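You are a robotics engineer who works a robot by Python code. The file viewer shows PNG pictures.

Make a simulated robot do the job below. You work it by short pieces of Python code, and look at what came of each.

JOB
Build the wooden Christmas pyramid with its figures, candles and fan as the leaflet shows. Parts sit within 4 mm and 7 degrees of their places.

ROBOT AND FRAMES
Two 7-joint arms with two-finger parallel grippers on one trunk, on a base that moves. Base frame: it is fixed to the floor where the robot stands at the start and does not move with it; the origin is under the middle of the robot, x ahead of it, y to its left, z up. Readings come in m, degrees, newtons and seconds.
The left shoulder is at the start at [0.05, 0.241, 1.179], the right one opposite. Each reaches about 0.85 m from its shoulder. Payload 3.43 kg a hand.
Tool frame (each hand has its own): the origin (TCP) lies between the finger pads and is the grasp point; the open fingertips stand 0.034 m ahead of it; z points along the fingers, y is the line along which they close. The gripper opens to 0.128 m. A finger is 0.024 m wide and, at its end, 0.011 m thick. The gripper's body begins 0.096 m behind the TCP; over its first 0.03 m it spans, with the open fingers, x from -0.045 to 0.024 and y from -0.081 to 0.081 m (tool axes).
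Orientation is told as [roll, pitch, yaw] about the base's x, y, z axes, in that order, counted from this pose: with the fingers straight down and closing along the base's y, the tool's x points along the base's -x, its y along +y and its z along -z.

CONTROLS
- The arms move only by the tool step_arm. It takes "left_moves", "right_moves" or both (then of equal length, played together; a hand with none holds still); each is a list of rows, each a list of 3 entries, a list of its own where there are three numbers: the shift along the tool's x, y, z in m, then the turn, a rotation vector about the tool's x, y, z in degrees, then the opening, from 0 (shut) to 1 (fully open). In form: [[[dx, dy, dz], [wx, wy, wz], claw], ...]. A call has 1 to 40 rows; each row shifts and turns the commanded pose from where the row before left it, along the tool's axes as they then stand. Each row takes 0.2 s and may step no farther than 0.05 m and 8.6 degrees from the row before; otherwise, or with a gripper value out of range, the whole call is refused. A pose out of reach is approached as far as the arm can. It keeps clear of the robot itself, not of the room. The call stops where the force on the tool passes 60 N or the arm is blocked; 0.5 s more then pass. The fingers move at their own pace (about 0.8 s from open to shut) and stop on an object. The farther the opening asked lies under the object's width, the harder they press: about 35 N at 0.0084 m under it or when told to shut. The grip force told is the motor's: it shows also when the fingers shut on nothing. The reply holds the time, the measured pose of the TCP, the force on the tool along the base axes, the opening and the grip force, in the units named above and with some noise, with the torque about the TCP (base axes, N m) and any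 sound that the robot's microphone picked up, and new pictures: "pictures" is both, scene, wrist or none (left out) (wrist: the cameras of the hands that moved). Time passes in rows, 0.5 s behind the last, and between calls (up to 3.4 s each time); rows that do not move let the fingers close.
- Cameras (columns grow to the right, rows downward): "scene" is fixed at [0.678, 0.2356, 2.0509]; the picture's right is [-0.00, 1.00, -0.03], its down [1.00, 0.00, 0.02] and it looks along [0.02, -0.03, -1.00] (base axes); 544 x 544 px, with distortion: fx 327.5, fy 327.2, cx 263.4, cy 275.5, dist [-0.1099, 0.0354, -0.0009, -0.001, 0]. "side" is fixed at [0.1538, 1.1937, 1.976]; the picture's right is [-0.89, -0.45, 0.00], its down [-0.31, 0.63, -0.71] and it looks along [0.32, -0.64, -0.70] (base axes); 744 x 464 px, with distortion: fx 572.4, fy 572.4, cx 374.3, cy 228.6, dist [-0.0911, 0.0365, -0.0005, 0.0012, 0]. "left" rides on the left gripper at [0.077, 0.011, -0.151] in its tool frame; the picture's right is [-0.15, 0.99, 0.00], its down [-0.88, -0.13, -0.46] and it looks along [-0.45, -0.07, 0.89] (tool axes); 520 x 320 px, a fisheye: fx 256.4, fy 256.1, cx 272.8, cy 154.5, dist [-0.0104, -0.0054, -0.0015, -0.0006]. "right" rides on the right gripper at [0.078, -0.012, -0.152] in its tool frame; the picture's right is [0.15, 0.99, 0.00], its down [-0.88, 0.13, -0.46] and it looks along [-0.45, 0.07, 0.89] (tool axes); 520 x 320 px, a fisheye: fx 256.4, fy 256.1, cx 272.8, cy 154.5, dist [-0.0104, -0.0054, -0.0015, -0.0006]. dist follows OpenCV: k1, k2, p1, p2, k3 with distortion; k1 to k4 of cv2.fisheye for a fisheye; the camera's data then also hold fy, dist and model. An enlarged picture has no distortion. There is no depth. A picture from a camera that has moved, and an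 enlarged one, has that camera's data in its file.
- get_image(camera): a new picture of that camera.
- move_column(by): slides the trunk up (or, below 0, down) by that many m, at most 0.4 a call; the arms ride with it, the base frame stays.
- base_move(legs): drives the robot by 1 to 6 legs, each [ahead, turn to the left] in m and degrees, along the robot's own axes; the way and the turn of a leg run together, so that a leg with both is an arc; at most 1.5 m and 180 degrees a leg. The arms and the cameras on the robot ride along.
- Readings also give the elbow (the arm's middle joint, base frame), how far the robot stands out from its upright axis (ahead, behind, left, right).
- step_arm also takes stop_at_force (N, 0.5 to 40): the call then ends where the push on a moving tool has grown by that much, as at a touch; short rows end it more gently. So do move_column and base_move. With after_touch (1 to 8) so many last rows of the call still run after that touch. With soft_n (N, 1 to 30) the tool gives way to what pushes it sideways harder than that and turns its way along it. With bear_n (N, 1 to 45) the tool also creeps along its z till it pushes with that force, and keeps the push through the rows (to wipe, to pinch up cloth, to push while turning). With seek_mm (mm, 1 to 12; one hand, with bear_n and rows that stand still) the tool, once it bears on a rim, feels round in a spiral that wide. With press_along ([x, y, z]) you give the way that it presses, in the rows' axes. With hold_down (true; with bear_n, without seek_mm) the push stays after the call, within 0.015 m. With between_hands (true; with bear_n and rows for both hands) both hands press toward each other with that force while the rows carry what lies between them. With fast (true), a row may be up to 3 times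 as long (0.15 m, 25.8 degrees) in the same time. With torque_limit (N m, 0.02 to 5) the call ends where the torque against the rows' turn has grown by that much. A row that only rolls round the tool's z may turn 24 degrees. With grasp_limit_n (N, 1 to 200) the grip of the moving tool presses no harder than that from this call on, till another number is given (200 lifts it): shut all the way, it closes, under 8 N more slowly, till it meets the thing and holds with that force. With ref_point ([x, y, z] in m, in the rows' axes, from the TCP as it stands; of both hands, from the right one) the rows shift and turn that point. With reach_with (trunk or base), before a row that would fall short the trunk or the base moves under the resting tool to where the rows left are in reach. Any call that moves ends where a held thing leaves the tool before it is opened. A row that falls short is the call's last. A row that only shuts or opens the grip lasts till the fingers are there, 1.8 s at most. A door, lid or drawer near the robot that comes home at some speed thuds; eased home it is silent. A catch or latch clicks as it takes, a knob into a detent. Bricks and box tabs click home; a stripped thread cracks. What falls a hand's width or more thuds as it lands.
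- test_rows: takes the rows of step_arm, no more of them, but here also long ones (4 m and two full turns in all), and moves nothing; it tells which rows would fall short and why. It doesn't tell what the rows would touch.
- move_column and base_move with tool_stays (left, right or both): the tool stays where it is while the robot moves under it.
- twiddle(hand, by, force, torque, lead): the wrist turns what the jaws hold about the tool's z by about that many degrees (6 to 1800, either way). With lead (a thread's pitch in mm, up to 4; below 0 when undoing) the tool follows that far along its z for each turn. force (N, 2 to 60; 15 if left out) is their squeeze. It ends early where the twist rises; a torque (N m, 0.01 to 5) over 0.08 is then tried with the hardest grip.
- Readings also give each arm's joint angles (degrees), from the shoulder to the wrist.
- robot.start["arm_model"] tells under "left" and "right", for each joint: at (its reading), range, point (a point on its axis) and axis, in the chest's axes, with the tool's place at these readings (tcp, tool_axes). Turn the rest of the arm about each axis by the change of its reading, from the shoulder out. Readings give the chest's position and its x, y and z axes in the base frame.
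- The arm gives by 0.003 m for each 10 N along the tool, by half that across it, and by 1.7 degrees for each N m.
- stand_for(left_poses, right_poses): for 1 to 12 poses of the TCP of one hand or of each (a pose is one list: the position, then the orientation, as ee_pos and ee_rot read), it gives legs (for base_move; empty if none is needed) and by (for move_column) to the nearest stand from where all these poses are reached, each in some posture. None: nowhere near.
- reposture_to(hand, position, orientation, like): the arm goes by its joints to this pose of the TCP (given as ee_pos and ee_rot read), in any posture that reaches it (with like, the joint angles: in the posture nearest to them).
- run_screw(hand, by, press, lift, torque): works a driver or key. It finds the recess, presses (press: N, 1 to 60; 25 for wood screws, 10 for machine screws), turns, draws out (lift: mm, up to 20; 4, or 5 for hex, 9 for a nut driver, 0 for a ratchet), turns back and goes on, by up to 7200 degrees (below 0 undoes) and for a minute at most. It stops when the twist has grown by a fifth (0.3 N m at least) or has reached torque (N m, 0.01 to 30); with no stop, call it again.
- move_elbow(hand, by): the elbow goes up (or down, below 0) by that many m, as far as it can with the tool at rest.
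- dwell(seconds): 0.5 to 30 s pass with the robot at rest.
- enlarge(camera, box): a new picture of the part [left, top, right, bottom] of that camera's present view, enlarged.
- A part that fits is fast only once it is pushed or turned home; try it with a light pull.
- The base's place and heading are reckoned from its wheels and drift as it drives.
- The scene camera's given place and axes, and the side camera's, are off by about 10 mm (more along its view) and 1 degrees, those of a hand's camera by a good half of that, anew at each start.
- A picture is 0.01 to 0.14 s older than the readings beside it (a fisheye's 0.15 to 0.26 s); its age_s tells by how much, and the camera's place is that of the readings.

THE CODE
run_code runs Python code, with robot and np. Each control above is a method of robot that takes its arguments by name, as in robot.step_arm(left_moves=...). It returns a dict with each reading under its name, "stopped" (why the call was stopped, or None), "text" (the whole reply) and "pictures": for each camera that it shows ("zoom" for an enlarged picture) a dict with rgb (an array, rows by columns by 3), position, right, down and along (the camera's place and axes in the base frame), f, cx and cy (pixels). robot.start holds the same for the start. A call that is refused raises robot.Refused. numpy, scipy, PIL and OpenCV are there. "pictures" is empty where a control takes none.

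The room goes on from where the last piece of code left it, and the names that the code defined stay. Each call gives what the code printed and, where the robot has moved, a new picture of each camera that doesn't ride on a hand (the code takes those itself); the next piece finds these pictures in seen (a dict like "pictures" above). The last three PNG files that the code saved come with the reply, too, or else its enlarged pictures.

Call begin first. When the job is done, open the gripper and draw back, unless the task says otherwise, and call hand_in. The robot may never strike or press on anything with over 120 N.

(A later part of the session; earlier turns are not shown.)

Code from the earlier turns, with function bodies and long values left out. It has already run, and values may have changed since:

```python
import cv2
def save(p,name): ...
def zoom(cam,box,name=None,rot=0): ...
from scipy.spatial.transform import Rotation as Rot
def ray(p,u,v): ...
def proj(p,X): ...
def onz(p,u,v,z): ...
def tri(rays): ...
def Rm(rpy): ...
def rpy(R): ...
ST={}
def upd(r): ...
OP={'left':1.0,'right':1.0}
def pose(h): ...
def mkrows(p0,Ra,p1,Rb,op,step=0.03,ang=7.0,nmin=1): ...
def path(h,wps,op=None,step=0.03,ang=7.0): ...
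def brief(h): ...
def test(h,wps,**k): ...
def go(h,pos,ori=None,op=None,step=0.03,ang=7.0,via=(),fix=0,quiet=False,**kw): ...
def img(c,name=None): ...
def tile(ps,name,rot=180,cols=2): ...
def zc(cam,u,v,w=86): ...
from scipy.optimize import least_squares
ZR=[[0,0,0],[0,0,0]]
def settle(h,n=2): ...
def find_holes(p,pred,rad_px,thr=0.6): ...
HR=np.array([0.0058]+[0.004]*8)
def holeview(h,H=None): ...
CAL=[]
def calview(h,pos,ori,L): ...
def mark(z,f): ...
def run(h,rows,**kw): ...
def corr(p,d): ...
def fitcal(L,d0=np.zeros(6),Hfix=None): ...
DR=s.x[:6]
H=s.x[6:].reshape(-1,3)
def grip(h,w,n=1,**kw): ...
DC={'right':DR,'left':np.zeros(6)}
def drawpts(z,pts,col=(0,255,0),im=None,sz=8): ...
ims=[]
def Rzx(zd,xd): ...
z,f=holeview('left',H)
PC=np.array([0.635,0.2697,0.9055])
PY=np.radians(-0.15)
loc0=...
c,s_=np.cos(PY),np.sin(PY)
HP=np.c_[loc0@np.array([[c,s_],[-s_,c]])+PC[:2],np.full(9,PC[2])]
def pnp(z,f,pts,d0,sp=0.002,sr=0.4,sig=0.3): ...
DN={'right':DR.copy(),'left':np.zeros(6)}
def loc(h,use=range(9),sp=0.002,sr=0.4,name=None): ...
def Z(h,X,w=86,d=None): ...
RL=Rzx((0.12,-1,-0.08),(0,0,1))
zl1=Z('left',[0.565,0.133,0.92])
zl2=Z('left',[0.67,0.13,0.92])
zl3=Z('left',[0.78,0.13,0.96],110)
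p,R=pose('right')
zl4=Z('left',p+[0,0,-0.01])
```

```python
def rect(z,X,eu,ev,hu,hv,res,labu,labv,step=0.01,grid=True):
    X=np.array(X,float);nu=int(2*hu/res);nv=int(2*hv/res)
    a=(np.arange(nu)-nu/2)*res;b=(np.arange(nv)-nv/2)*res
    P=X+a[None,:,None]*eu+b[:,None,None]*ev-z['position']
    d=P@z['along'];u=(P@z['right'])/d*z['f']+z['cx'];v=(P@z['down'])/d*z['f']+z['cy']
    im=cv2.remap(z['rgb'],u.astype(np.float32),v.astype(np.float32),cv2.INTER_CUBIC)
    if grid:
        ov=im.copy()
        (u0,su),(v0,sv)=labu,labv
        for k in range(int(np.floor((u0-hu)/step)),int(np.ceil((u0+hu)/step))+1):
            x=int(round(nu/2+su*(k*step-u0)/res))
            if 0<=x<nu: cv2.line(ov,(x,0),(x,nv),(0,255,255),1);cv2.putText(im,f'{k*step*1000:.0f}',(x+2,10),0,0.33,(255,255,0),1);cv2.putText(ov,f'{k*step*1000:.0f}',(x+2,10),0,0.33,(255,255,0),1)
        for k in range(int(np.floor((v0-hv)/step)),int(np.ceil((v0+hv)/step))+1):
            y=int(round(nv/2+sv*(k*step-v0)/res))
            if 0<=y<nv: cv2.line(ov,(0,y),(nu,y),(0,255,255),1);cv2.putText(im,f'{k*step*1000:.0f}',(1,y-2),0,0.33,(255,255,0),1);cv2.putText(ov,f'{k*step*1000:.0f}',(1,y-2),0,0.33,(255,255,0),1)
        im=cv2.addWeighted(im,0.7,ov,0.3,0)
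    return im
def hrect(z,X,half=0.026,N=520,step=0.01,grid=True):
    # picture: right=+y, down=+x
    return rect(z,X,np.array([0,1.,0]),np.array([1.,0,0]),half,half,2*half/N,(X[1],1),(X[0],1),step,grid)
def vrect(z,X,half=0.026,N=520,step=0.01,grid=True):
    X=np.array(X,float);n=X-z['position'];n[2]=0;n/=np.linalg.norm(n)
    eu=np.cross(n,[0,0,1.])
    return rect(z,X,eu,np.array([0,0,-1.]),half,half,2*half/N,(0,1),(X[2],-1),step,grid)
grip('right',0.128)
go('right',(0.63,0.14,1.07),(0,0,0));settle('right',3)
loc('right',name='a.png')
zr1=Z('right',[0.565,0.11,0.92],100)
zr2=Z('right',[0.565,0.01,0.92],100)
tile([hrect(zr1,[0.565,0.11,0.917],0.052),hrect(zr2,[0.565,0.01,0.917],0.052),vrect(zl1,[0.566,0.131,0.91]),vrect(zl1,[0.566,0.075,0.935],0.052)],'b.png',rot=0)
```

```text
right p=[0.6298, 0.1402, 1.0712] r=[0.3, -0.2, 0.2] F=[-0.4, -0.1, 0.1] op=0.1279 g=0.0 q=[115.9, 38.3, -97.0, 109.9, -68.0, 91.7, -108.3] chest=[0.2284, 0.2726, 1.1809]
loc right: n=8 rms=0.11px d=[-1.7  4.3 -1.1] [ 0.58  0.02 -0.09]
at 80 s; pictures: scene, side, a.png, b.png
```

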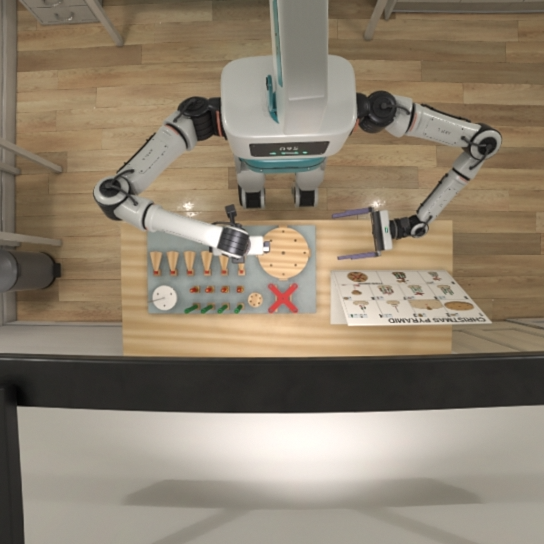

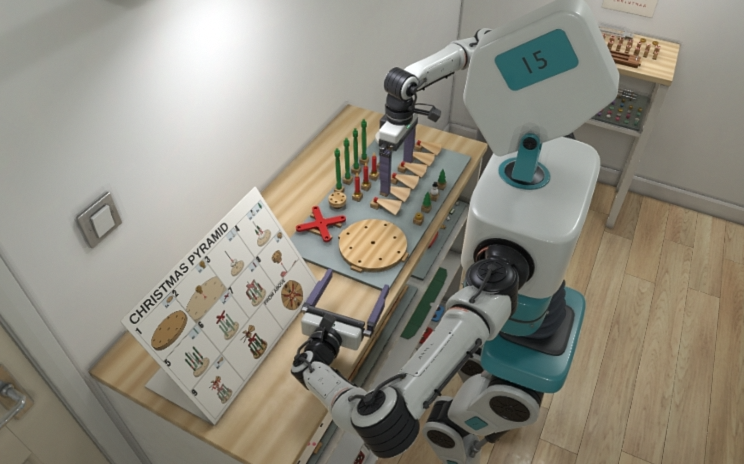

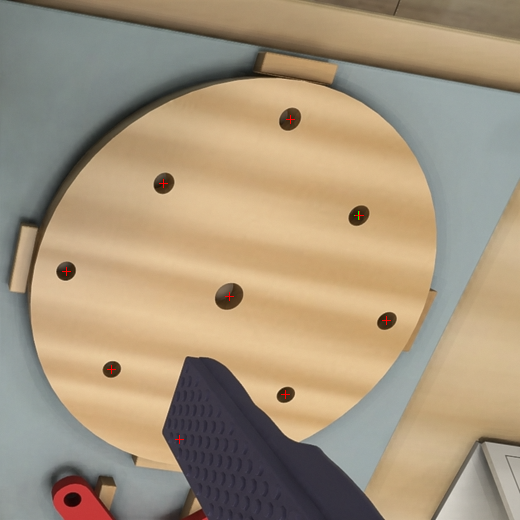

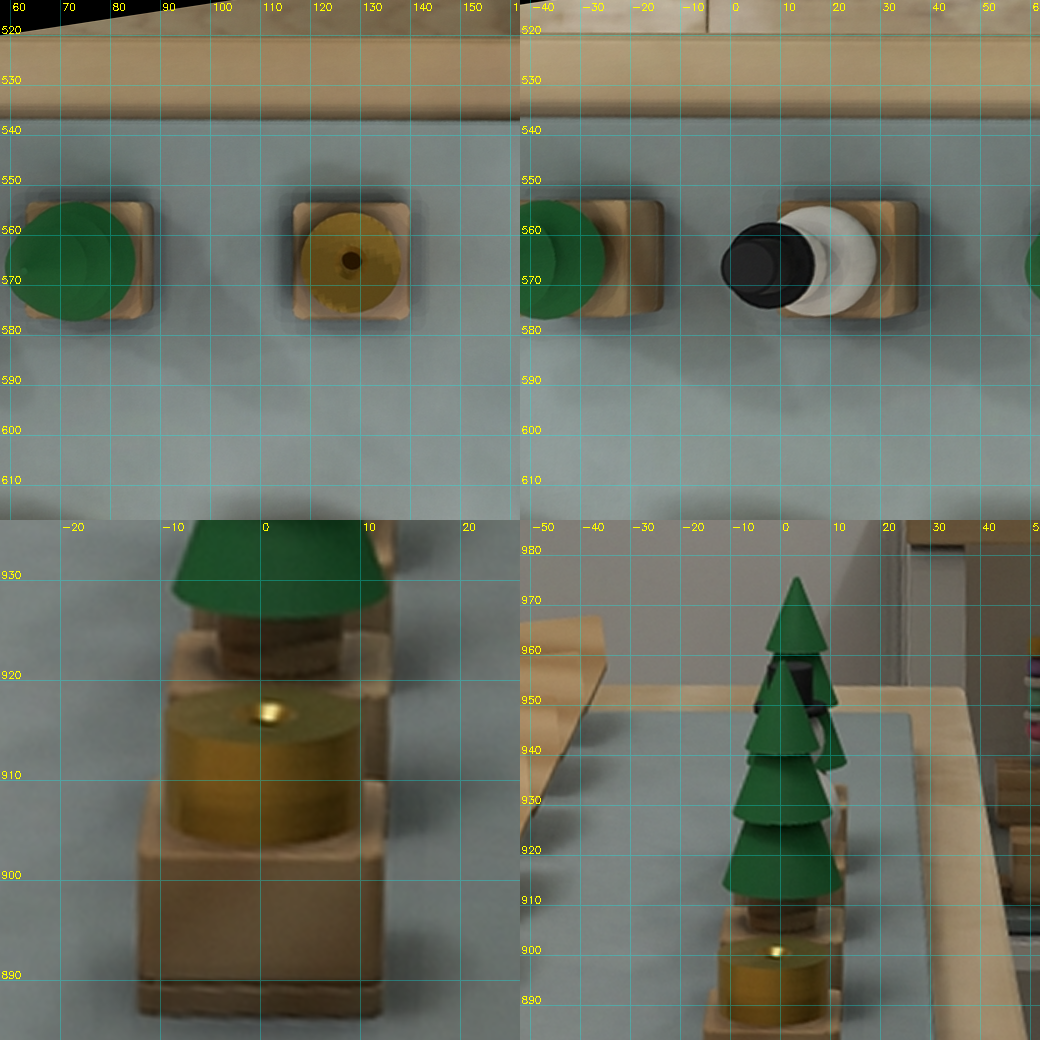

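```python
def camT(p):
    B=np.stack([p['right'],p['down'],p['along']],1);U,_,Vt=np.linalg.svd(B);return np.array(p['position'],float),U@Vt
# nominal mount
ms=[];mr=[]
for z,f,st in CAL:
    o,B=camT(z);R=Rm(st['right_ee_rot']);ms.append(R.T@(o-st['right_ee_pos']));mr.append(R.T@B)
MP0=np.mean(ms,0);MR0=Rot.from_matrix(mr).mean().as_matrix();print(MP0,np.std(ms,0));print(MR0)
# per-view PnP, then hand-eye with a global rigid offset
TV=[]
for z,f,st in CAL:
    d,rms,n=pnp(z,f,HP,DR,0.01,3,0.1);TV.append((camT(z),camT(corr(z,d)),rms))
print([round(t[2],2) for t in TV])
def res(x):
    G=Rot.from_rotvec(x[9:12]).as_matrix();o=[]
    for (o0,B0),(o1,B1),_ in TV:
        oc=o0+B0@x[:3];Bc=B0@Rot.from_rotvec(x[3:6]).as_matrix()
        oc=G@(oc-PC)+PC+x[6:9];Bc=G@Bc
        tip=np.array([0,0.0,0.2])
        o+=list((oc+Bc@tip-o1-B1@tip)/0.0007)+list(np.degrees(Rot.from_matrix(Bc@B1.T).as_rotvec())/0.12)
    return np.array(o)
s=least_squares(res,np.r_[DR,np.zeros(6)],x_scale=0.001)
print(s.x[:3]*1000,np.degrees(s.x[3:6]),s.x[6:9]*1000,np.degrees(s.x[9:]))
print((s.fun.reshape(-1,6)*[.7,.7,.7,.12,.12,.12]).round(2))
cov=np.linalg.inv(s.jac.T@s.jac);print(np.sqrt(np.diag(cov))*1000)
HE=s.x.copy()
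```

```text
[ 0.0775 -0.011  -0.1517] [0.0008 0.0009 0.0007]
[[ 0.1465 -0.8806 -0.4507]
 [ 0.9892  0.1305  0.0666]
 [ 0.0002 -0.4556  0.8902]]
[0.12, 0.04, 0.19, 0.37, 0.11, 0.04, 0.07, 0.05, 0.04, 0.03, 0.05, 0.08, 0.04, 0.03, 0.06, 0.09]
[ 4.1549 -1.6269  8.6691] [ 0.3297  0.0127 -0.1098] [ 0.0207 -0.0185 -0.1846] [-0.0216  0.0383  0.1498]
[[ 1.05  0.02 -0.22  0.01  0.06  0.1 ]
 [-0.94  0.31 -0.66  0.03  0.05 -0.08]
 [-0.02  0.12  0.52 -0.1  -0.15 -0.01]
 [ 0.65 -0.46  0.17  0.24 -0.09  0.11]
 [ 0.02  0.33 -0.35 -0.07  0.01 -0.03]
 [ 0.8  -0.54 -0.35 -0.02 -0.04 -0.08]
 [-0.97 -0.35  0.11  0.1  -0.03 -0.01]
 [-0.04  0.07 -0.12 -0.08 -0.05  0.03]
 [-0.37  0.55 -0.33  0.01  0.1   0.08]
 [-0.16  0.93  0.31 -0.   -0.09 -0.02]
 [ 0.94 -0.55  1.2  -0.07  0.05  0.06]
 [-1.12  0.08 -0.21 -0.06  0.02 -0.06]
 [ 0.56 -0.68  0.09 -0.01  0.07 -0.02]
 [-0.72  0.37  0.14  0.06  0.06  0.  ]
 [ 0.99 -0.04  0.13 -0.01  0.03 -0.03]
 [-0.67 -0.15 -0.41 -0.    0.07 -0.05]]
[0.2885 0.4073 0.667  0.6332 1.1353 1.9568 0.2187 0.2187 0.7418 0.6332 0.6296 2.1692]
at 80 s; pictures: none, as the robot has not moved
```

```python
DC['right']=HE[:6].copy();DN['right']=DC['right'].copy()
MP=MP0+MR0@HE[:3];MR=MR0@Rot.from_rotvec(HE[3:6]).as_matrix()
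def toolpose(z):
    o,B=camT(z);R=B@MR.T;return o-R@MP,R
DC['left']=DN['left'].copy()
grip('right',0.01)
ims=[]
for yaw in (0,-90):
    go('right',(0.635,0.27,0.975),(0,0,yaw));settle('right',3)
    loc('right',sr=0.15);loc('left')
    zr=Z('right',pose('right')[0]+[0,0,-0.02]);p,R=toolpose(zr);print(p,rpy(R),ST['right_opening'])
    zl=Z('left',p+[0,0,-0.015])
    w2=ST['right_opening']/2
    pts=[p+R@[a,b,c] for a in(-0.012,0.012) for b in(-w2,w2) for c in(0,0.034)]
    ims+=[drawpts(zr,pts),drawpts(zl,pts)]
    if yaw==0: zl_a=(zl,p,R)
    else: zl_b=(zl,p,R)
tile(ims,'a.png')
tile([vrect(zl_a[0],zl_a[1]+[0,0.016,-0.015],0.03),vrect(zl_b[0],zl_b[1]+[0,0.012,-0.015],0.03)],'b.png')
```

```text
right p=[0.6333, 0.2704, 0.9752] r=[-0.1, 0.0, -0.1] F=[-0.2, 0.3, 0.0] op=0.0102 g=0.0 q=[105.4, 14.7, -101.6, 99.6, -76.5, 80.4, -96.7] chest=[0.2282, 0.2724, 1.1803]
loc right: n=6 rms=0.30px d=[-0.4  1.1  0.6] [ 0.08  0.01 -0.15]
loc left: n=9 rms=0.06px d=[ 0.  -0.1 -0.2] [-0.01 -0.01 -0.  ]
[0.6343 0.2712 0.9743] [ 0.0289 -0.02    0.224 ] 0.0102
right p=[0.6369, 0.2697, 0.9769] r=[0.0, -0.2, -90.0] F=[0.4, -0.5, -0.2] op=0.0102 g=0.1 q=[112.4, 13.1, -109.3, 99.3, -69.9, 73.8, -9.3] chest=[0.2286, 0.2718, 1.179]
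loc right: n=6 rms=0.08px d=[-0.4  0.3  0.9] [-0.06  0.02 -0.19]
loc left: n=9 rms=0.04px d=[-0.  -0.  -0.2] [-0.01  0.01 -0.01]
[0.6355 0.2699 0.9751] [ -0.0144  -0.0652 -89.6828] 0.0102
at 87 s; pictures: scene, side, a.png, b.png
```

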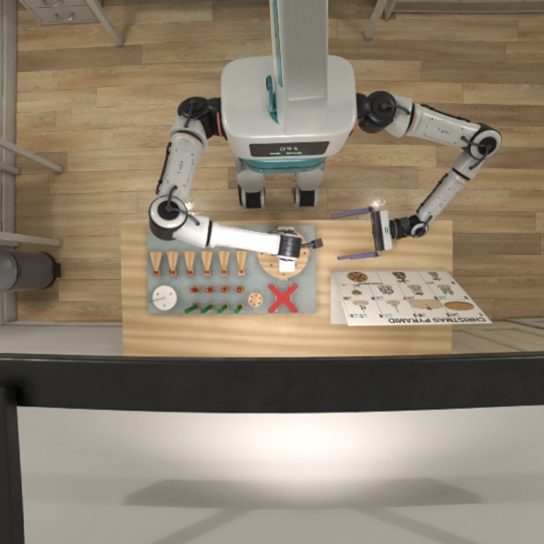

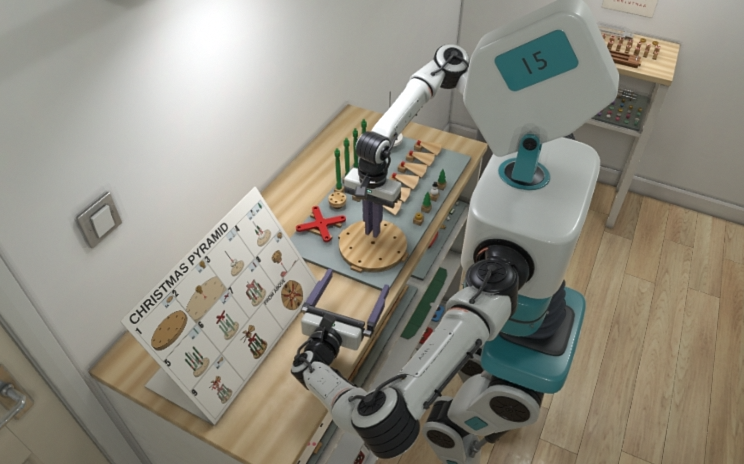

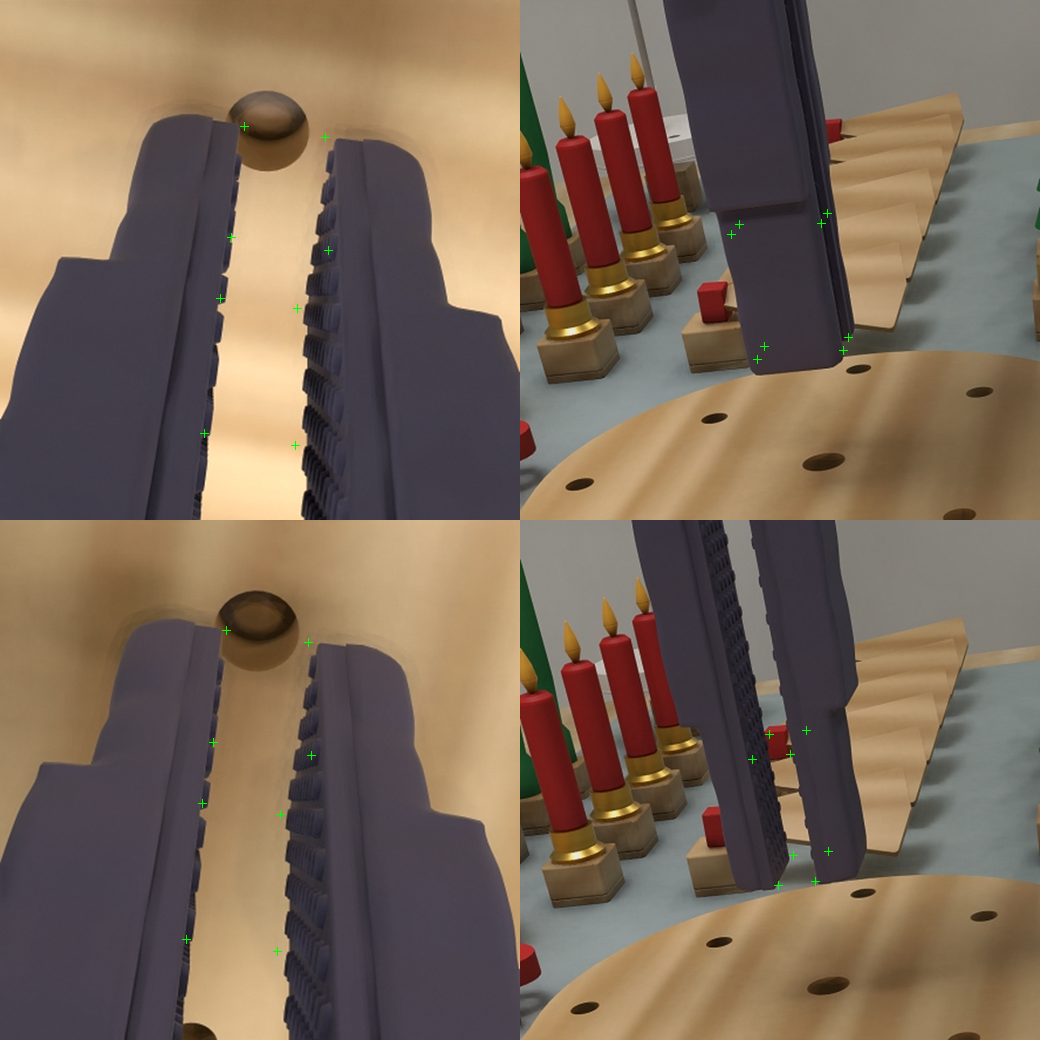

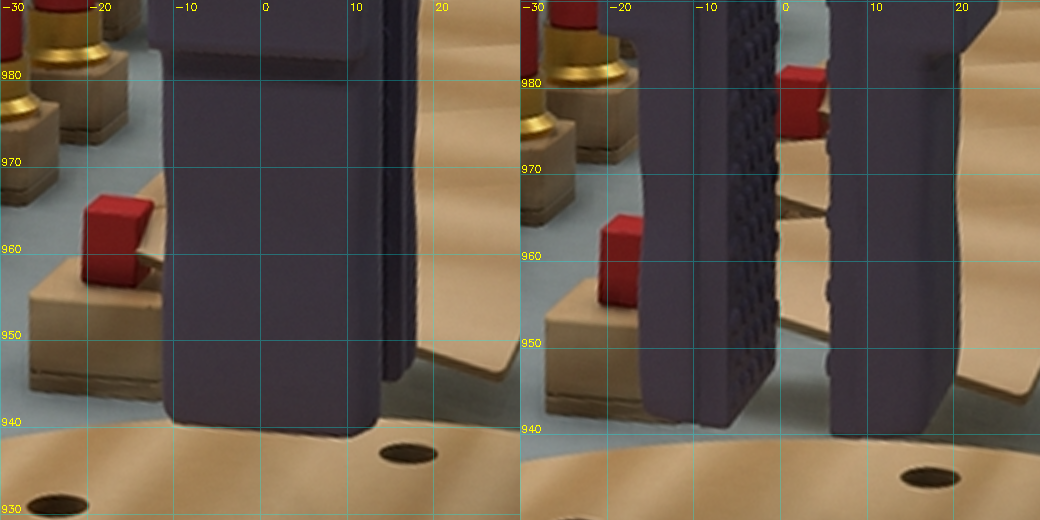

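```python
def rel(dp,dR=None,h='right',step=0.03,ang=7.0,nz=2,op=None,**kw):
    p,R=pose(h);op=OP[h] if op is None else op
    R1=R if dR is None else dR@R
    return run(h,mkrows(p,R,p+np.array(dp,float),R1,op,step,ang)+[ZR+[op]]*nz,**kw)
def truepose(use=range(9),quiet=False):
    loc('right',use=use,sr=0.15)
    return toolpose(corr(img('right'),DN['right']))
def servo(pt,ori,tol=0.0003,n=5,use=range(9),atol=0.25):
    Rt=Rm(ori) if np.shape(ori)==(3,) else ori
    for i in range(n+1):
        p,R=truepose(use);e=np.array(pt)-p;dR=Rt@R.T;a=np.degrees(Rot.from_matrix(dR).magnitude())
        print('  err mm',(e*1000).round(2),'deg',np.degrees(Rot.from_matrix(dR).as_rotvec()).round(2))
        if (np.linalg.norm(e[:2])<tol and abs(e[2])<0.0008 and a<atol) or i==n: break
        rel(e,dR if a>=atol*0.6 else None,nz=3)
    return p,R
def tool_overlay(z,p,R,w,im=None):
    im=z['rgb'].copy() if im is None else im
    for sgn in(-1,1):
        q=proj(z,[p+R@[a,sgn*(w/2+b),0.0345] for a,b in[(-.012,0),(.012,0),(.012,.011),(-.012,.011)]])
        cv2.polylines(im,[np.round(q*8).astype(np.int32)],True,(0,255,255),1,cv2.LINE_AA,3)
    return im
def circ(z,c,r,im=None,col=(0,255,0),R=None):
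    im=z['rgb'].copy() if im is None else im
    t=np.linspace(0,2*np.pi,48);L=np.c_[r*np.cos(t),r*np.sin(t),0*t]
    if R is not None: L=L@R.T
    q=proj(z,np.array(c)+L);cv2.polylines(im,[np.round(q*8).astype(np.int32)],True,col,1,cv2.LINE_AA,3);return im
B0=np.array([0.5654,0.128,0.9158])
go('right',(B0[0],B0[1],0.975),(0,0,0),op=0.034/0.128,via=[((0.61,0.22,1.01),(0,0,-30)),((B0[0],B0[1],1.01),(0,0,0))]);settle('right')
p,R=servo([B0[0],B0[1],0.965],(0,0,0))
zr=Z('right',B0);loc('left');zl=Z('left',B0)
tile([circ(zr,B0,0.01),circ(zl,B0,0.01)],'a.png')
```

```text
right p=[0.5635, 0.129, 0.9743] r=[-0.1, 0.2, 0.1] F=[0.1, -1.1, -0.5] op=0.0345 g=0.1 q=[108.2, 44.2, -103.2, 129.1, -79.8, 81.8, -96.2] chest=[0.2282, 0.2741, 1.1808]
loc right: n=6 rms=0.05px d=[-2.2 -0.8  1.1] [-0.02 -0.03 -0.2 ]
  err mm [ 1.68  1.08 -7.98] deg [ 0.09 -0.16 -0.1 ]
loc right: n=6 rms=0.05px d=[-1.4 -1.4 -0.7] [-0.06  0.05 -0.19]
  err mm [-1.06  0.39 -0.49] deg [ 0.11 -0.14 -0.06]
loc right: n=6 rms=0.05px d=[-2.8 -1.4  0.5] [-0.05 -0.04 -0.08]
  err mm [0.19 0.76 0.58] deg [-0.43  0.34 -0.06]
loc right: n=6 rms=0.06px d=[-1.4 -1.7  0. ] [-0.03 -0.07 -0.13]
  err mm [ 0.93 -0.5  -0.21] deg [ 0.04 -0.18 -0.08]
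loc right: n=6 rms=0.06px d=[-1.6 -2.5 -0.6] [-0.09  0.04 -0.2 ]
  err mm [-0.84  0.07  0.43] deg [ 0.09 -0.21 -0.04]
loc right: n=6 rms=0.05px d=[-1.4 -1.1  0.3] [-0.07  0.01 -0.15]
  err mm [-0.48 -0.11 -0.65] deg [ 0.03  0.4  -0.05]
loc left: n=9 rms=0.05px d=[ 0.   0.1 -0.2] [-0.01  0.01 -0.01]
at 96 s; pictures: scene, side, a.png
```

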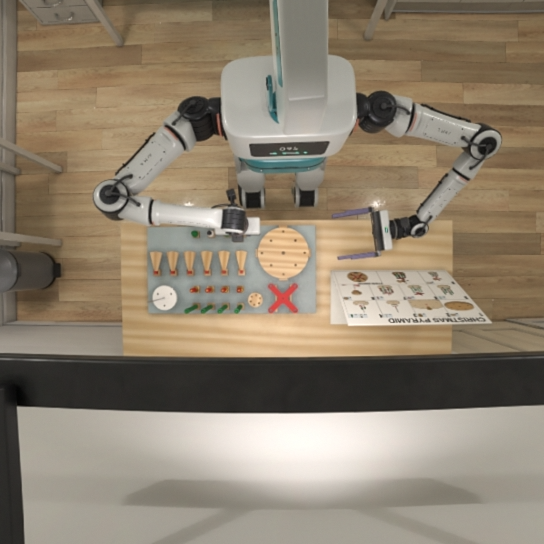

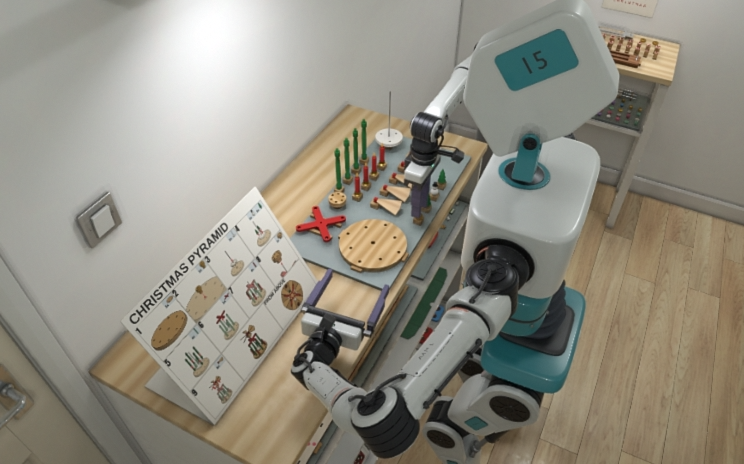

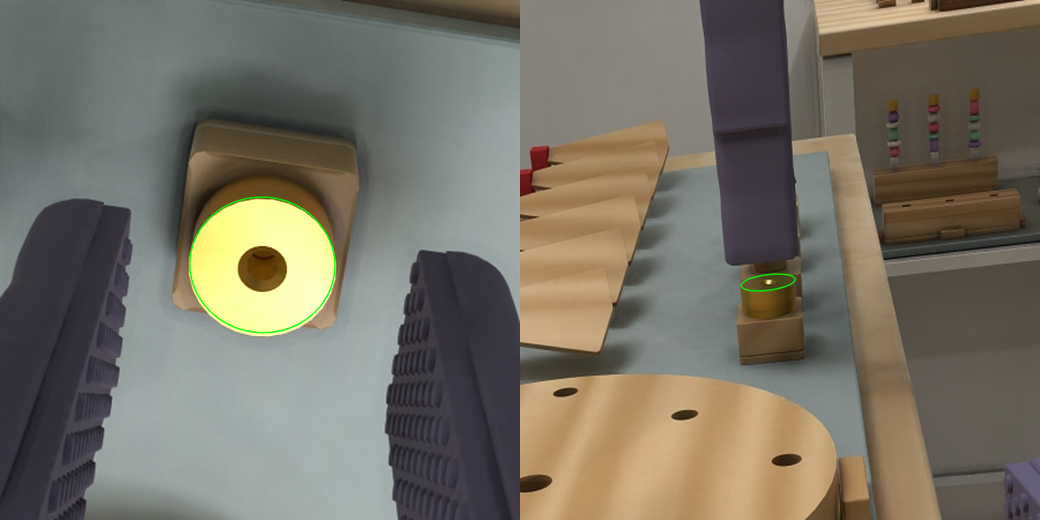

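```python
import io,contextlib
def quiet(f,*a,**k):
    with contextlib.redirect_stdout(io.StringIO()): return f(*a,**k)
def probe(seq,**kw):
    p0,R0_=quiet(truepose);r0=np.array(ST['right_ee_pos']);cum=np.zeros(3)
    for d in seq:
        d=np.array(d,float)/1000;rel(d,nz=3,**kw);cum+=d
        p,R=quiet(truepose)
        print('cmd',(cum*1000).round(1),'true',((p-p0)*1000).round(2),'read',((ST['right_ee_pos']-r0)*1000).round(1),'rpy',rpy(R).round(2),ST['right_ee_rot'],ST['chest position'],ST['right_joint angles'])
probe([(0,0,0)]*2+[(0.5,0,0)]*4+[(-0.5,0,0)]*4+[(0,0.5,0)]*3+[(0,-0.5,0)]*3+[(0,0,5)]*3+[(0,0,-5)]*3)
```

```text
cmd [0. 0. 0.] true [-0.31 -0.02 -0.32] read [-0.2  0.  -0.3] rpy [-0.06 -0.32  0.06] [0.1, -0.3, -0.2] [0.2283, 0.274, 1.1803] [108.3, 43.7, -104.7, 129.2, -81.2, 80.3, -95.7]
cmd [0. 0. 0.] true [-0.22 -0.03 -0.32] read [-0.2  0.  -0.2] rpy [-0.05 -0.33  0.05] [0.1, -0.3, -0.2] [0.2283, 0.274, 1.1803] [108.3, 43.8, -104.7, 129.2, -81.2, 80.3, -95.7]
cmd [0.5 0.  0. ] true [-0.23 -0.04 -0.31] read [-0.2  0.  -0.2] rpy [-0.05 -0.33  0.05] [0.1, -0.3, -0.2] [0.2283, 0.274, 1.1803] [108.3, 43.8, -104.7, 129.2, -81.2, 80.3, -95.7]
cmd [1. 0. 0.] true [-0.26 -0.02 -0.26] read [-0.2  0.  -0.2] rpy [-0.06 -0.33  0.05] [0.1, -0.3, -0.2] [0.2283, 0.274, 1.1803] [108.3, 43.8, -104.7, 129.2, -81.2, 80.3, -95.7]
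cmd [1.5 0.  0. ] true [ 0.77 -0.   -0.43] read [ 0.8  0.8 -0.5] rpy [-0.06 -0.33  0.05] [0.1, -0.3, -0.2] [0.2283, 0.274, 1.1803] [108.2, 43.7, -104.7, 129.0, -81.2, 80.4, -95.9]
cmd [2. 0. 0.] true [ 1.8   0.04 -0.33] read [ 1.3  0.5 -0.9] rpy [-0.1  -0.33  0.05] [0.1, -0.3, -0.2] [0.2283, 0.274, 1.1803] [108.2, 43.7, -104.7, 128.8, -81.2, 80.4, -96.1]
cmd [1.5 0.  0. ] true [ 1.74  0.02 -0.3 ] read [ 1.3  0.5 -0.9] rpy [-0.1  -0.34  0.05] [0.1, -0.3, -0.2] [0.2283, 0.274, 1.1803] [108.2, 43.7, -104.7, 128.8, -81.2, 80.4, -96.0]
cmd [1. 0. 0.] true [ 0.67 -0.97 -0.15] read [ 1.4 -1.4 -1.1] rpy [-0.13 -0.34  0.05] [0.1, -0.3, -0.2] [0.2283, 0.274, 1.1803] [108.2, 43.9, -104.7, 129.1, -81.2, 80.4, -96.0]
cmd [0.5 0.  0. ] true [-0.21  0.07 -0.31] read [ 0.   0.2 -0.2] rpy [-0.07 -0.33  0.05] [0.1, -0.3, -0.2] [0.2283, 0.274, 1.1803] [108.2, 43.7, -104.7, 129.2, -81.2, 80.4, -95.7]
cmd [0. 0. 0.] true [-1.27  0.06 -0.16] read [-1.3  0.2 -1.2] rpy [-0.1  -0.32  0.06] [0.1, -0.3, -0.2] [0.2283, 0.274, 1.1803] [108.3, 43.8, -104.6, 129.4, -81.2, 80.4, -95.5]
cmd [0.  0.5 0. ] true [-1.23  0.02 -0.14] read [-1.2  0.1 -1.2] rpy [-0.1  -0.32  0.05] [0.1, -0.3, -0.2] [0.2283, 0.274, 1.1803] [108.3, 43.8, -104.6, 129.4, -81.2, 80.4, -95.5]
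cmd [0. 1. 0.] true [-1.31  1.11 -0.31] read [-0.2 -0.1 -0.7] rpy [-0.09 -0.36  0.03] [0.1, -0.3, -0.2] [0.2283, 0.274, 1.1803] [108.2, 43.5, -104.6, 129.3, -81.2, 80.4, -95.4]
cmd [0.  1.5 0. ] true [-1.38  1.71 -0.86] read [-0.3  2.2  0.1] rpy [-0.1  -0.34  0.05] [0.1, -0.3, -0.2] [0.2283, 0.2741, 1.1803] [108.1, 43.4, -104.6, 129.3, -81.3, 80.3, -95.3]
cmd [0. 1. 0.] true [-1.3   1.69 -0.8 ] read [-0.3  2.2  0.2] rpy [-0.09 -0.34  0.04] [0.1, -0.3, -0.2] [0.2283, 0.274, 1.1803] [108.1, 43.4, -104.6, 129.3, -81.3, 80.3, -95.3]
cmd [0.  0.5 0. ] true [-1.33  0.69 -0.71] read [-1.5  0.1 -1.9] rpy [-0.1  -0.31  0.06] [0.1, -0.3, -0.2] [0.2283, 0.274, 1.1803] [108.1, 43.6, -104.6, 129.3, -81.3, 80.4, -95.4]
cmd [0. 0. 0.] true [-0.28  0.66 -0.73] read [-0.4  0.5 -0.2] rpy [-0.1  -0.33  0.05] [0.1, -0.3, -0.2] [0.2283, 0.274, 1.1803] [108.1, 43.6, -104.6, 129.1, -81.3, 80.4, -95.6]
cmd [0. 0. 5.] true [-0.34 -0.28  4.1 ] read [-0.8 -0.7  4.5] rpy [-0.07 -0.36  0.06] [0.1, -0.3, -0.2] [0.2283, 0.274, 1.1803] [108.6, 43.9, -104.1, 129.1, -80.5, 80.9, -95.9]
cmd [ 0.  0. 10.] true [-0.71  0.19  9.47] read [-1.   0.3  9.3] rpy [-0.09 -0.34  0.05] [0.1, -0.3, -0.2] [0.2283, 0.2741, 1.1803] [109.1, 43.9, -103.5, 129.1, -79.7, 81.4, -95.8]
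cmd [ 0.  0. 15.] true [-0.99  0.37 13.85] read [-0.7 -1.  13.2] rpy [-0.08 -0.32  0.05] [0.1, -0.3, -0.2] [0.2283, 0.274, 1.1803] [109.5, 43.9, -103.0, 129.0, -78.9, 81.9, -96.0]
cmd [ 0.  0. 10.] true [-0.89  0.36  8.48] read [-0.8  0.3  7.9] rpy [-0.1  -0.29  0.06] [0.0, -0.3, -0.2] [0.2283, 0.274, 1.1803] [108.9, 43.8, -103.5, 129.1, -79.8, 81.4, -95.8]
cmd [0. 0. 5.] true [-0.92  0.43  4.47] read [-0.6 -0.3  4. ] rpy [-0.1  -0.31  0.05] [0.1, -0.3, -0.2] [0.2283, 0.274, 1.1803] [108.4, 43.8, -103.8, 129.2, -80.5, 81.1, -95.7]
cmd [ 0.  0. -0.] true [-1.12  0.53 -0.85] read [-0.4 -0.4 -0.3] rpy [-0.08 -0.3   0.05] [0.1, -0.3, -0.2] [0.2283, 0.274, 1.1803] [107.7, 43.7, -104.2, 129.3, -81.5, 80.7, -95.4]
at 115 s; pictures: scene, side, 318_zoom.png, 322_zoom.png, 326_zoom.png
```

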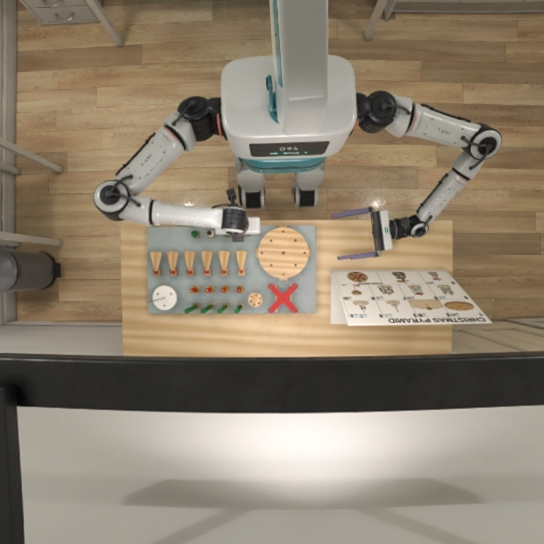

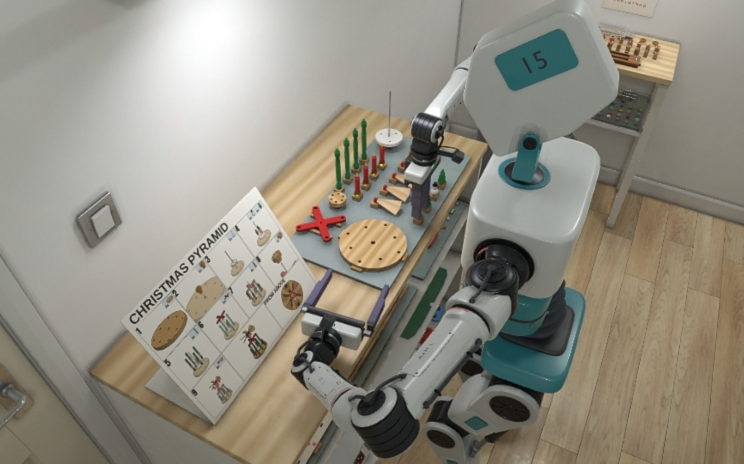

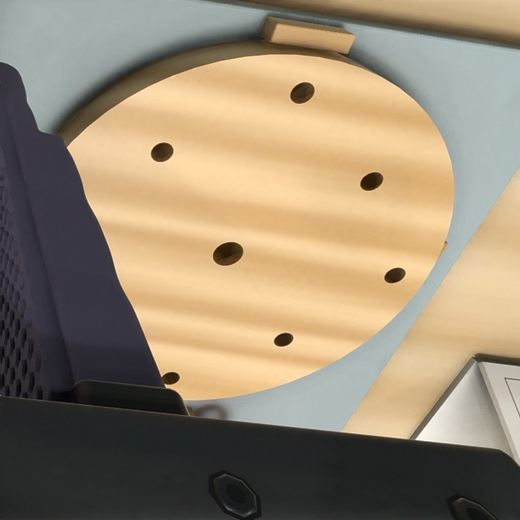

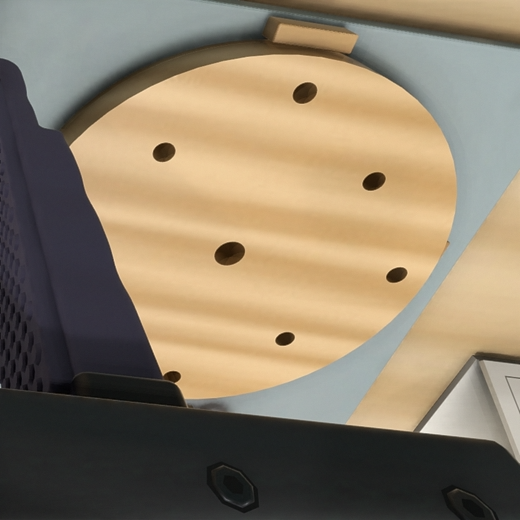

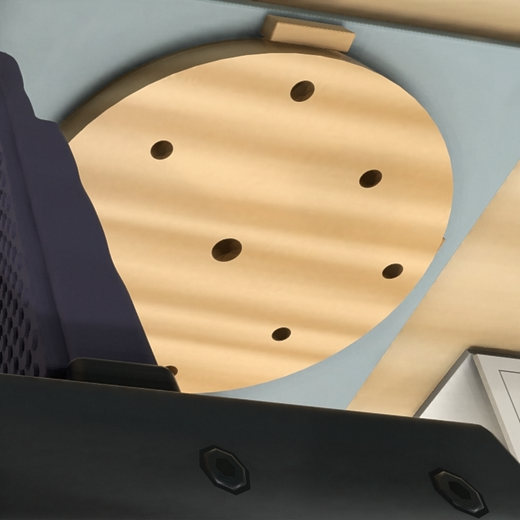

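```python
def jog(e,dR=None,up=0.005,h='right',**kw):
    p,R=pose(h);R1=R if dR is None else dR@R;e=np.array(e,float)
    a=p+[e[0],e[1],max(e[2],0)+up];b=p+e
    rows=mkrows(p,R,a,R1,OP[h])+mkrows(a,R1,b,R1,OP[h],step=0.004,nmin=2)+[ZR+[OP[h]]]*2
    return run(h,rows,**kw)
def servo(pt,ori,tol=0.0003,n=5,use=range(9),atol=0.2,ztol=0.0008,meas=None):
    Rt=Rm(ori) if np.shape(ori)==(3,) else ori
    for i in range(n+1):
        p,R=quiet(truepose,use) if meas is None else meas()
        e=np.array(pt)-p;dR=Rt@R.T;a=np.degrees(Rot.from_matrix(dR).magnitude())
        print('  err mm',(e*1000).round(2),'deg',np.degrees(Rot.from_matrix(dR).as_rotvec()).round(2))
        if (np.linalg.norm(e[:2])<tol and abs(e[2])<ztol and a<atol) or i==n: break
        jog(e,dR if a>=atol*0.7 else None)
    return p,R
p,R=servo([B0[0],B0[1],0.965],(0,0,0),tol=0.00015,n=6,atol=0.1)
```

```text
err mm [ 0.65 -0.64  0.18] deg [ 0.07  0.3  -0.04]
  err mm [-0.47  0.25  0.38] deg [ 0.11 -0.18  0.43]
  err mm [ 0.85 -0.31 -1.29] deg [ 0.09  0.29 -0.06]
  err mm [-0.27  0.3  -0.55] deg [-0.39 -0.19 -0.08]
  err mm [-0.32  0.    1.06] deg [ 0.07 -0.19 -0.06]
  err mm [-0.56 -0.12 -0.07] deg [ 0.09  0.35 -0.05]
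  err mm [ 0.59 -0.13  0.04] deg [ 0.07 -0.2  -0.09]
at 122 s; pictures: scene, side, 346_zoom.png, 350_zoom.png, 354_zoom.png
```

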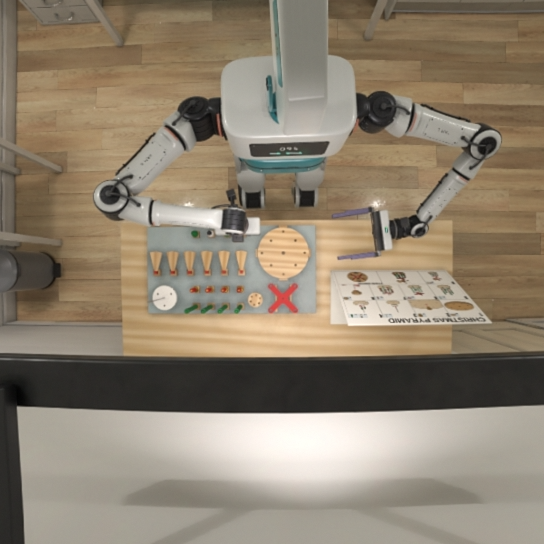

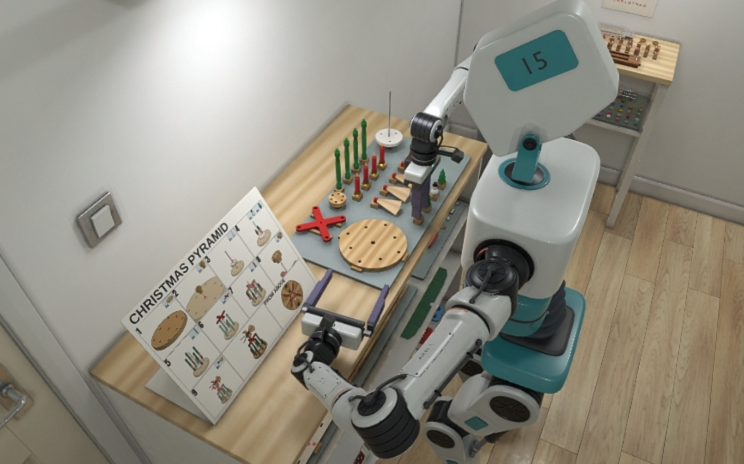

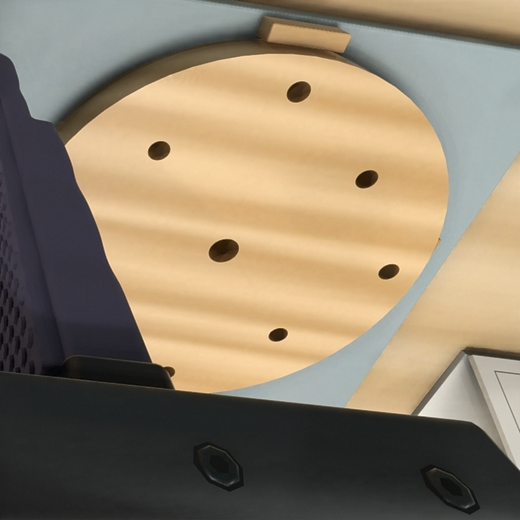

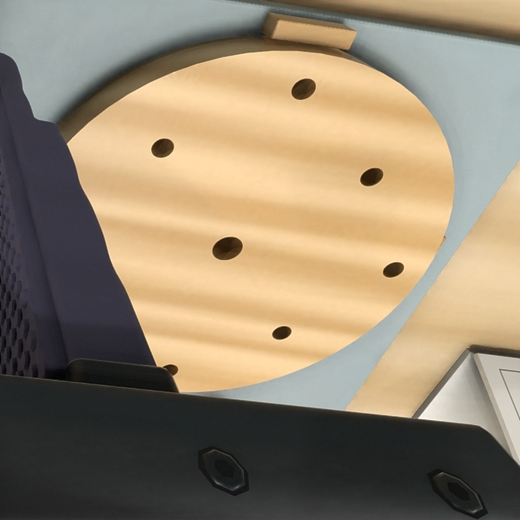

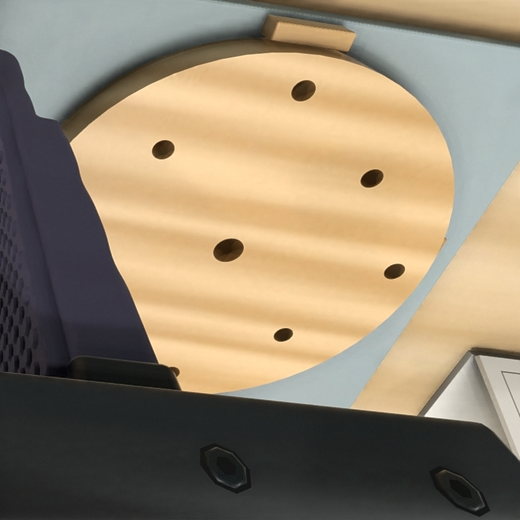

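```python
def servo(pt,ori,tol=0.00055,n=4,use=range(9),atol=0.33,ztol=0.0008,meas=None):
    Rt=Rm(ori) if np.shape(ori)==(3,) else ori
    for i in range(n+1):
        p,R=quiet(truepose,use) if meas is None else meas()
        e=np.array(pt)-p;rv=np.degrees(Rot.from_matrix(Rt@R.T).as_rotvec())
        print('  err mm',(e*1000).round(2),'deg',rv.round(2))
        if (np.abs(e[:2]).max()<tol and abs(e[2])<ztol and np.abs(rv).max()<atol) or i==n: break
        rv=np.where(np.abs(rv)>atol,rv,0);e=np.where(np.abs(e)>[tol,tol,ztol],e,0)
        rel(e,Rot.from_rotvec(np.radians(rv)).as_matrix(),nz=3)
    return p,R
r=rel([0,0,0.9425-p[2]],step=0.005,nz=0,stop_at_force=6);settle('right');print(brief('right'))
p,R=quiet(truepose);print(p,rpy(R))
grip('right',0.0,1,grasp_limit_n=20);settle('right');print(brief('right'))
p,R=quiet(truepose);print(p,rpy(R))
zr=Z('right',B0);zl=Z('left',B0)
tile([circ(zr,B0,0.01),circ(zl,B0,0.01)],'a.png')
```

```text
right p=[0.5644, 0.1295, 0.9417] r=[0.0, 0.2, -0.1] F=[0.0, 0.4, 0.2] op=0.0345 g=0.0 q=[105.3, 43.4, -106.5, 129.2, -84.8, 78.6, -95.2] chest=[0.2293, 0.2733, 1.1794]
[0.5645 0.128  0.9411] [-0.1034  0.2263  0.095 ]
right p=[0.5645, 0.1295, 0.9418] r=[0.0, 0.2, -0.1] F=[-0.4, -0.2, 0.3] op=0.0189 g=20.8 q=[105.3, 43.4, -106.5, 129.2, -84.8, 78.6, -95.2] chest=[0.2293, 0.2733, 1.1794]
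[0.5646 0.1279 0.9413] [-0.0966  0.1965  0.0908]
at 126 s; pictures: scene, side, a.png
```

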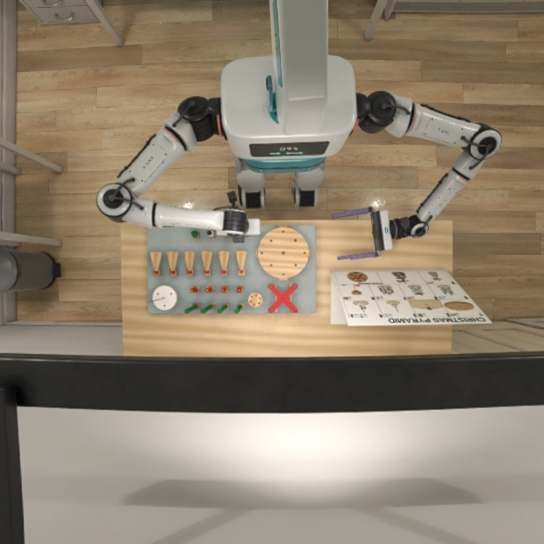

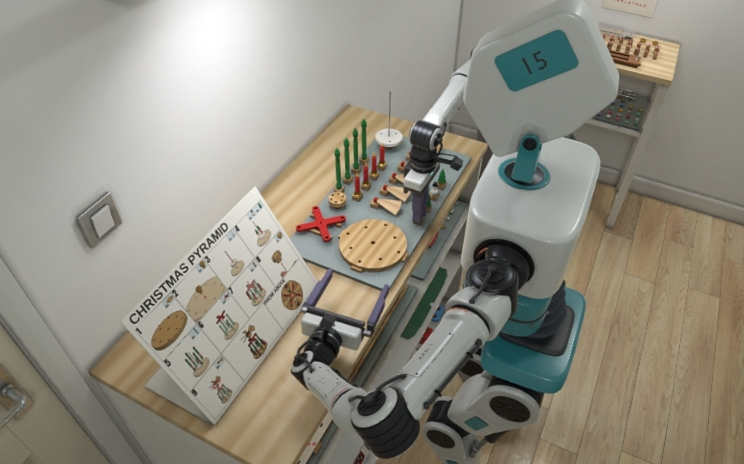

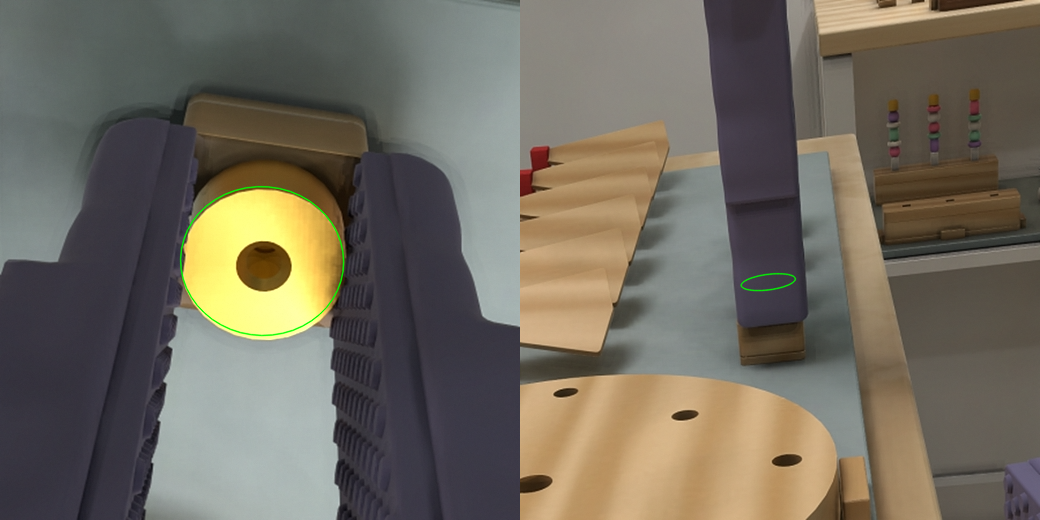

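```python
r=rel([0,0,0.025],step=0.004,nz=0,stop_at_force=12);print(brief('right'))
go('right',(PC[0]-0.0013,PC[1],0.962),(0,0,0),via=[((B0[0],B0[1],0.985),(0,0,0)),((PC[0]-0.0013,PC[1],0.985),(0,0,0))])
p,R=servo([PC[0]-0.0013,PC[1],0.962],(0,0,0),use=range(1,9))
loc('left',use=range(1,9))
def views(X,half=0.026,name='a.png',Xr=None):
    zl=Z('left',X);zr=Z('right',X if Xr is None else Xr)
    tile([vrect(zl,X,half,step=0.005),hrect(zr,X if Xr is None else Xr,half*0.75,step=0.005)],name)
    return zl,zr
zl,zr=views([PC[0],PC[1],0.92],Xr=[PC[0],PC[1],p[2]-0.0255])
```

```text
right p=[0.5646, 0.129, 0.9694] r=[-0.1, 0.2, -0.1] F=[0.1, 1.5, -0.1] op=0.0189 g=20.0 q=[107.9, 43.9, -103.6, 128.9, -80.4, 81.3, -96.1] chest=[0.2293, 0.2733, 1.1794]
right p=[0.6332, 0.2702, 0.9623] r=[0.1, 0.1, -0.1] F=[0.2, 0.2, 0.2] op=0.0189 g=20.1 q=[103.4, 15.1, -102.0, 100.2, -78.5, 79.5, -96.1] chest=[0.2301, 0.272, 1.1815]
  err mm [-0.37 -0.85 -2.7 ] deg [-0.   -0.25 -0.04]
  err mm [ 0.36 -0.29  3.76] deg [ 0.01 -0.22 -0.02]
  err mm [-0.51 -0.24  0.82] deg [-0.02 -0.2  -0.02]
  err mm [-1.75 -0.17 -0.1 ] deg [-0.04 -0.25  0.01]
  err mm [-0.15 -0.22  0.07] deg [-0.01 -0.18 -0.04]
loc left: n=7 rms=0.08px d=[-0.  -0.  -0.1] [-0.01  0.   -0.01]
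at 134 s; pictures: scene, side, a.png
```

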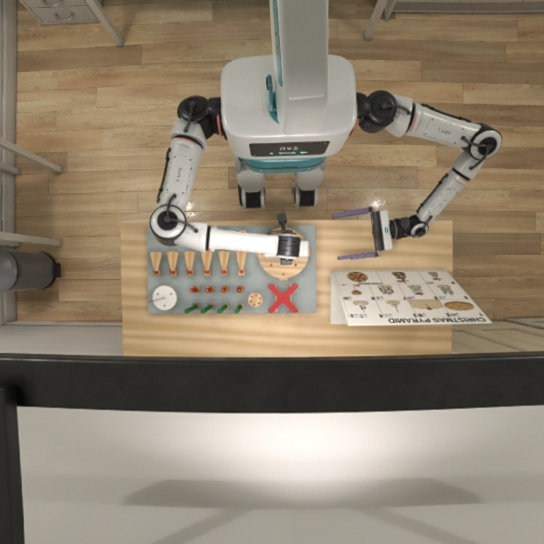

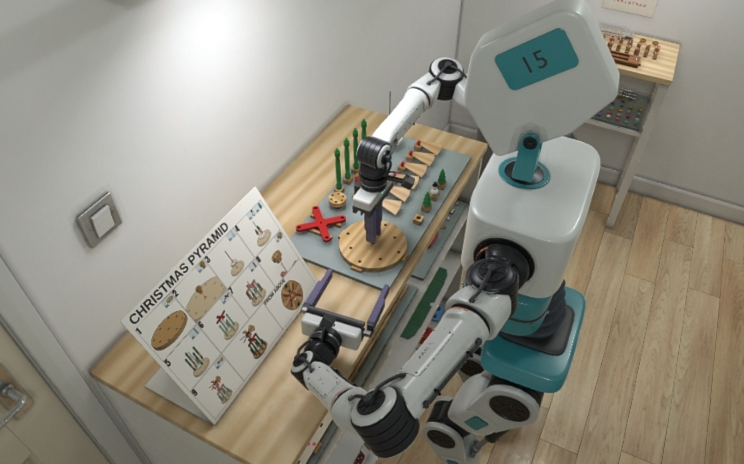

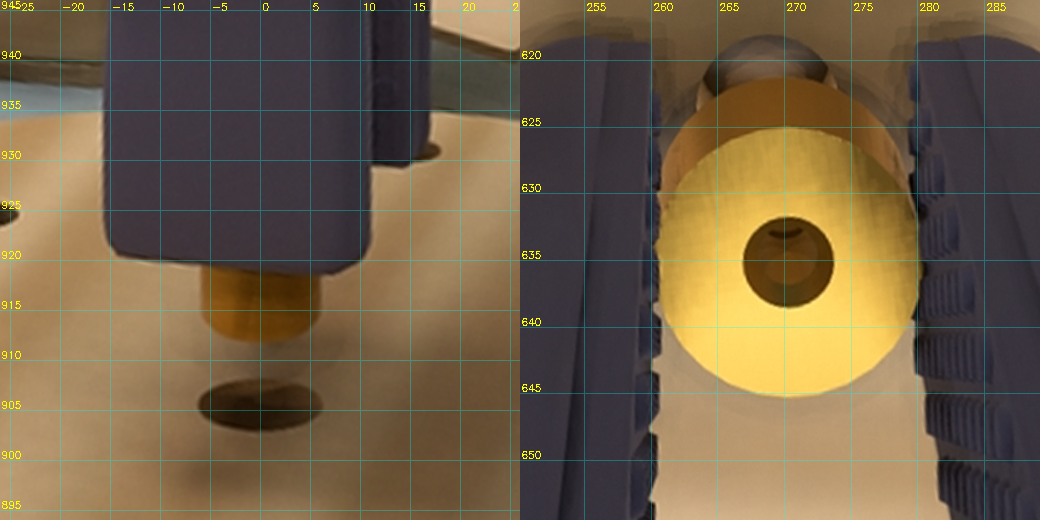

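```python
def rot(rv): return Rot.from_rotvec(np.radians(rv)).as_matrix()
rel([0,0,-0.006],rot([-0.5,0,0]),nz=4)
p,R=quiet(truepose,range(1,9));print(p,rpy(R))
zl,zr=views([PC[0],PC[1],0.92],Xr=[PC[0],PC[1],p[2]-0.0255])
def down(d,f=4,step=0.002):
    r=rel([0,0,-d],step=step,nz=0,stop_at_force=f);r2=settle('right',3);print(brief('right'),ST['right_wrist_torque']);return r
r=down(0.008)
p,R=quiet(truepose,range(1,9));print(p,rpy(R))
zl,zr=views([PC[0],PC[1],0.92],Xr=[PC[0],PC[1],p[2]-0.0255],name='b.png')
```

```text
[0.634  0.2702 0.9567] [-0.4849  0.231   0.0196]
right p=[0.6343, 0.2694, 0.9476] r=[-0.4, 0.1, -0.2] F=[0.5, -0.1, 0.1] op=0.0189 g=20.1 q=[102.2, 14.5, -102.9, 99.7, -79.8, 79.0, -95.8] chest=[0.2301, 0.2721, 1.1814] [0.0, 0.03, -0.03]
[0.6341 0.27   0.9476] [-0.4861  0.2253  0.0306]
at 137 s; pictures: scene, side, a.png, b.png
```

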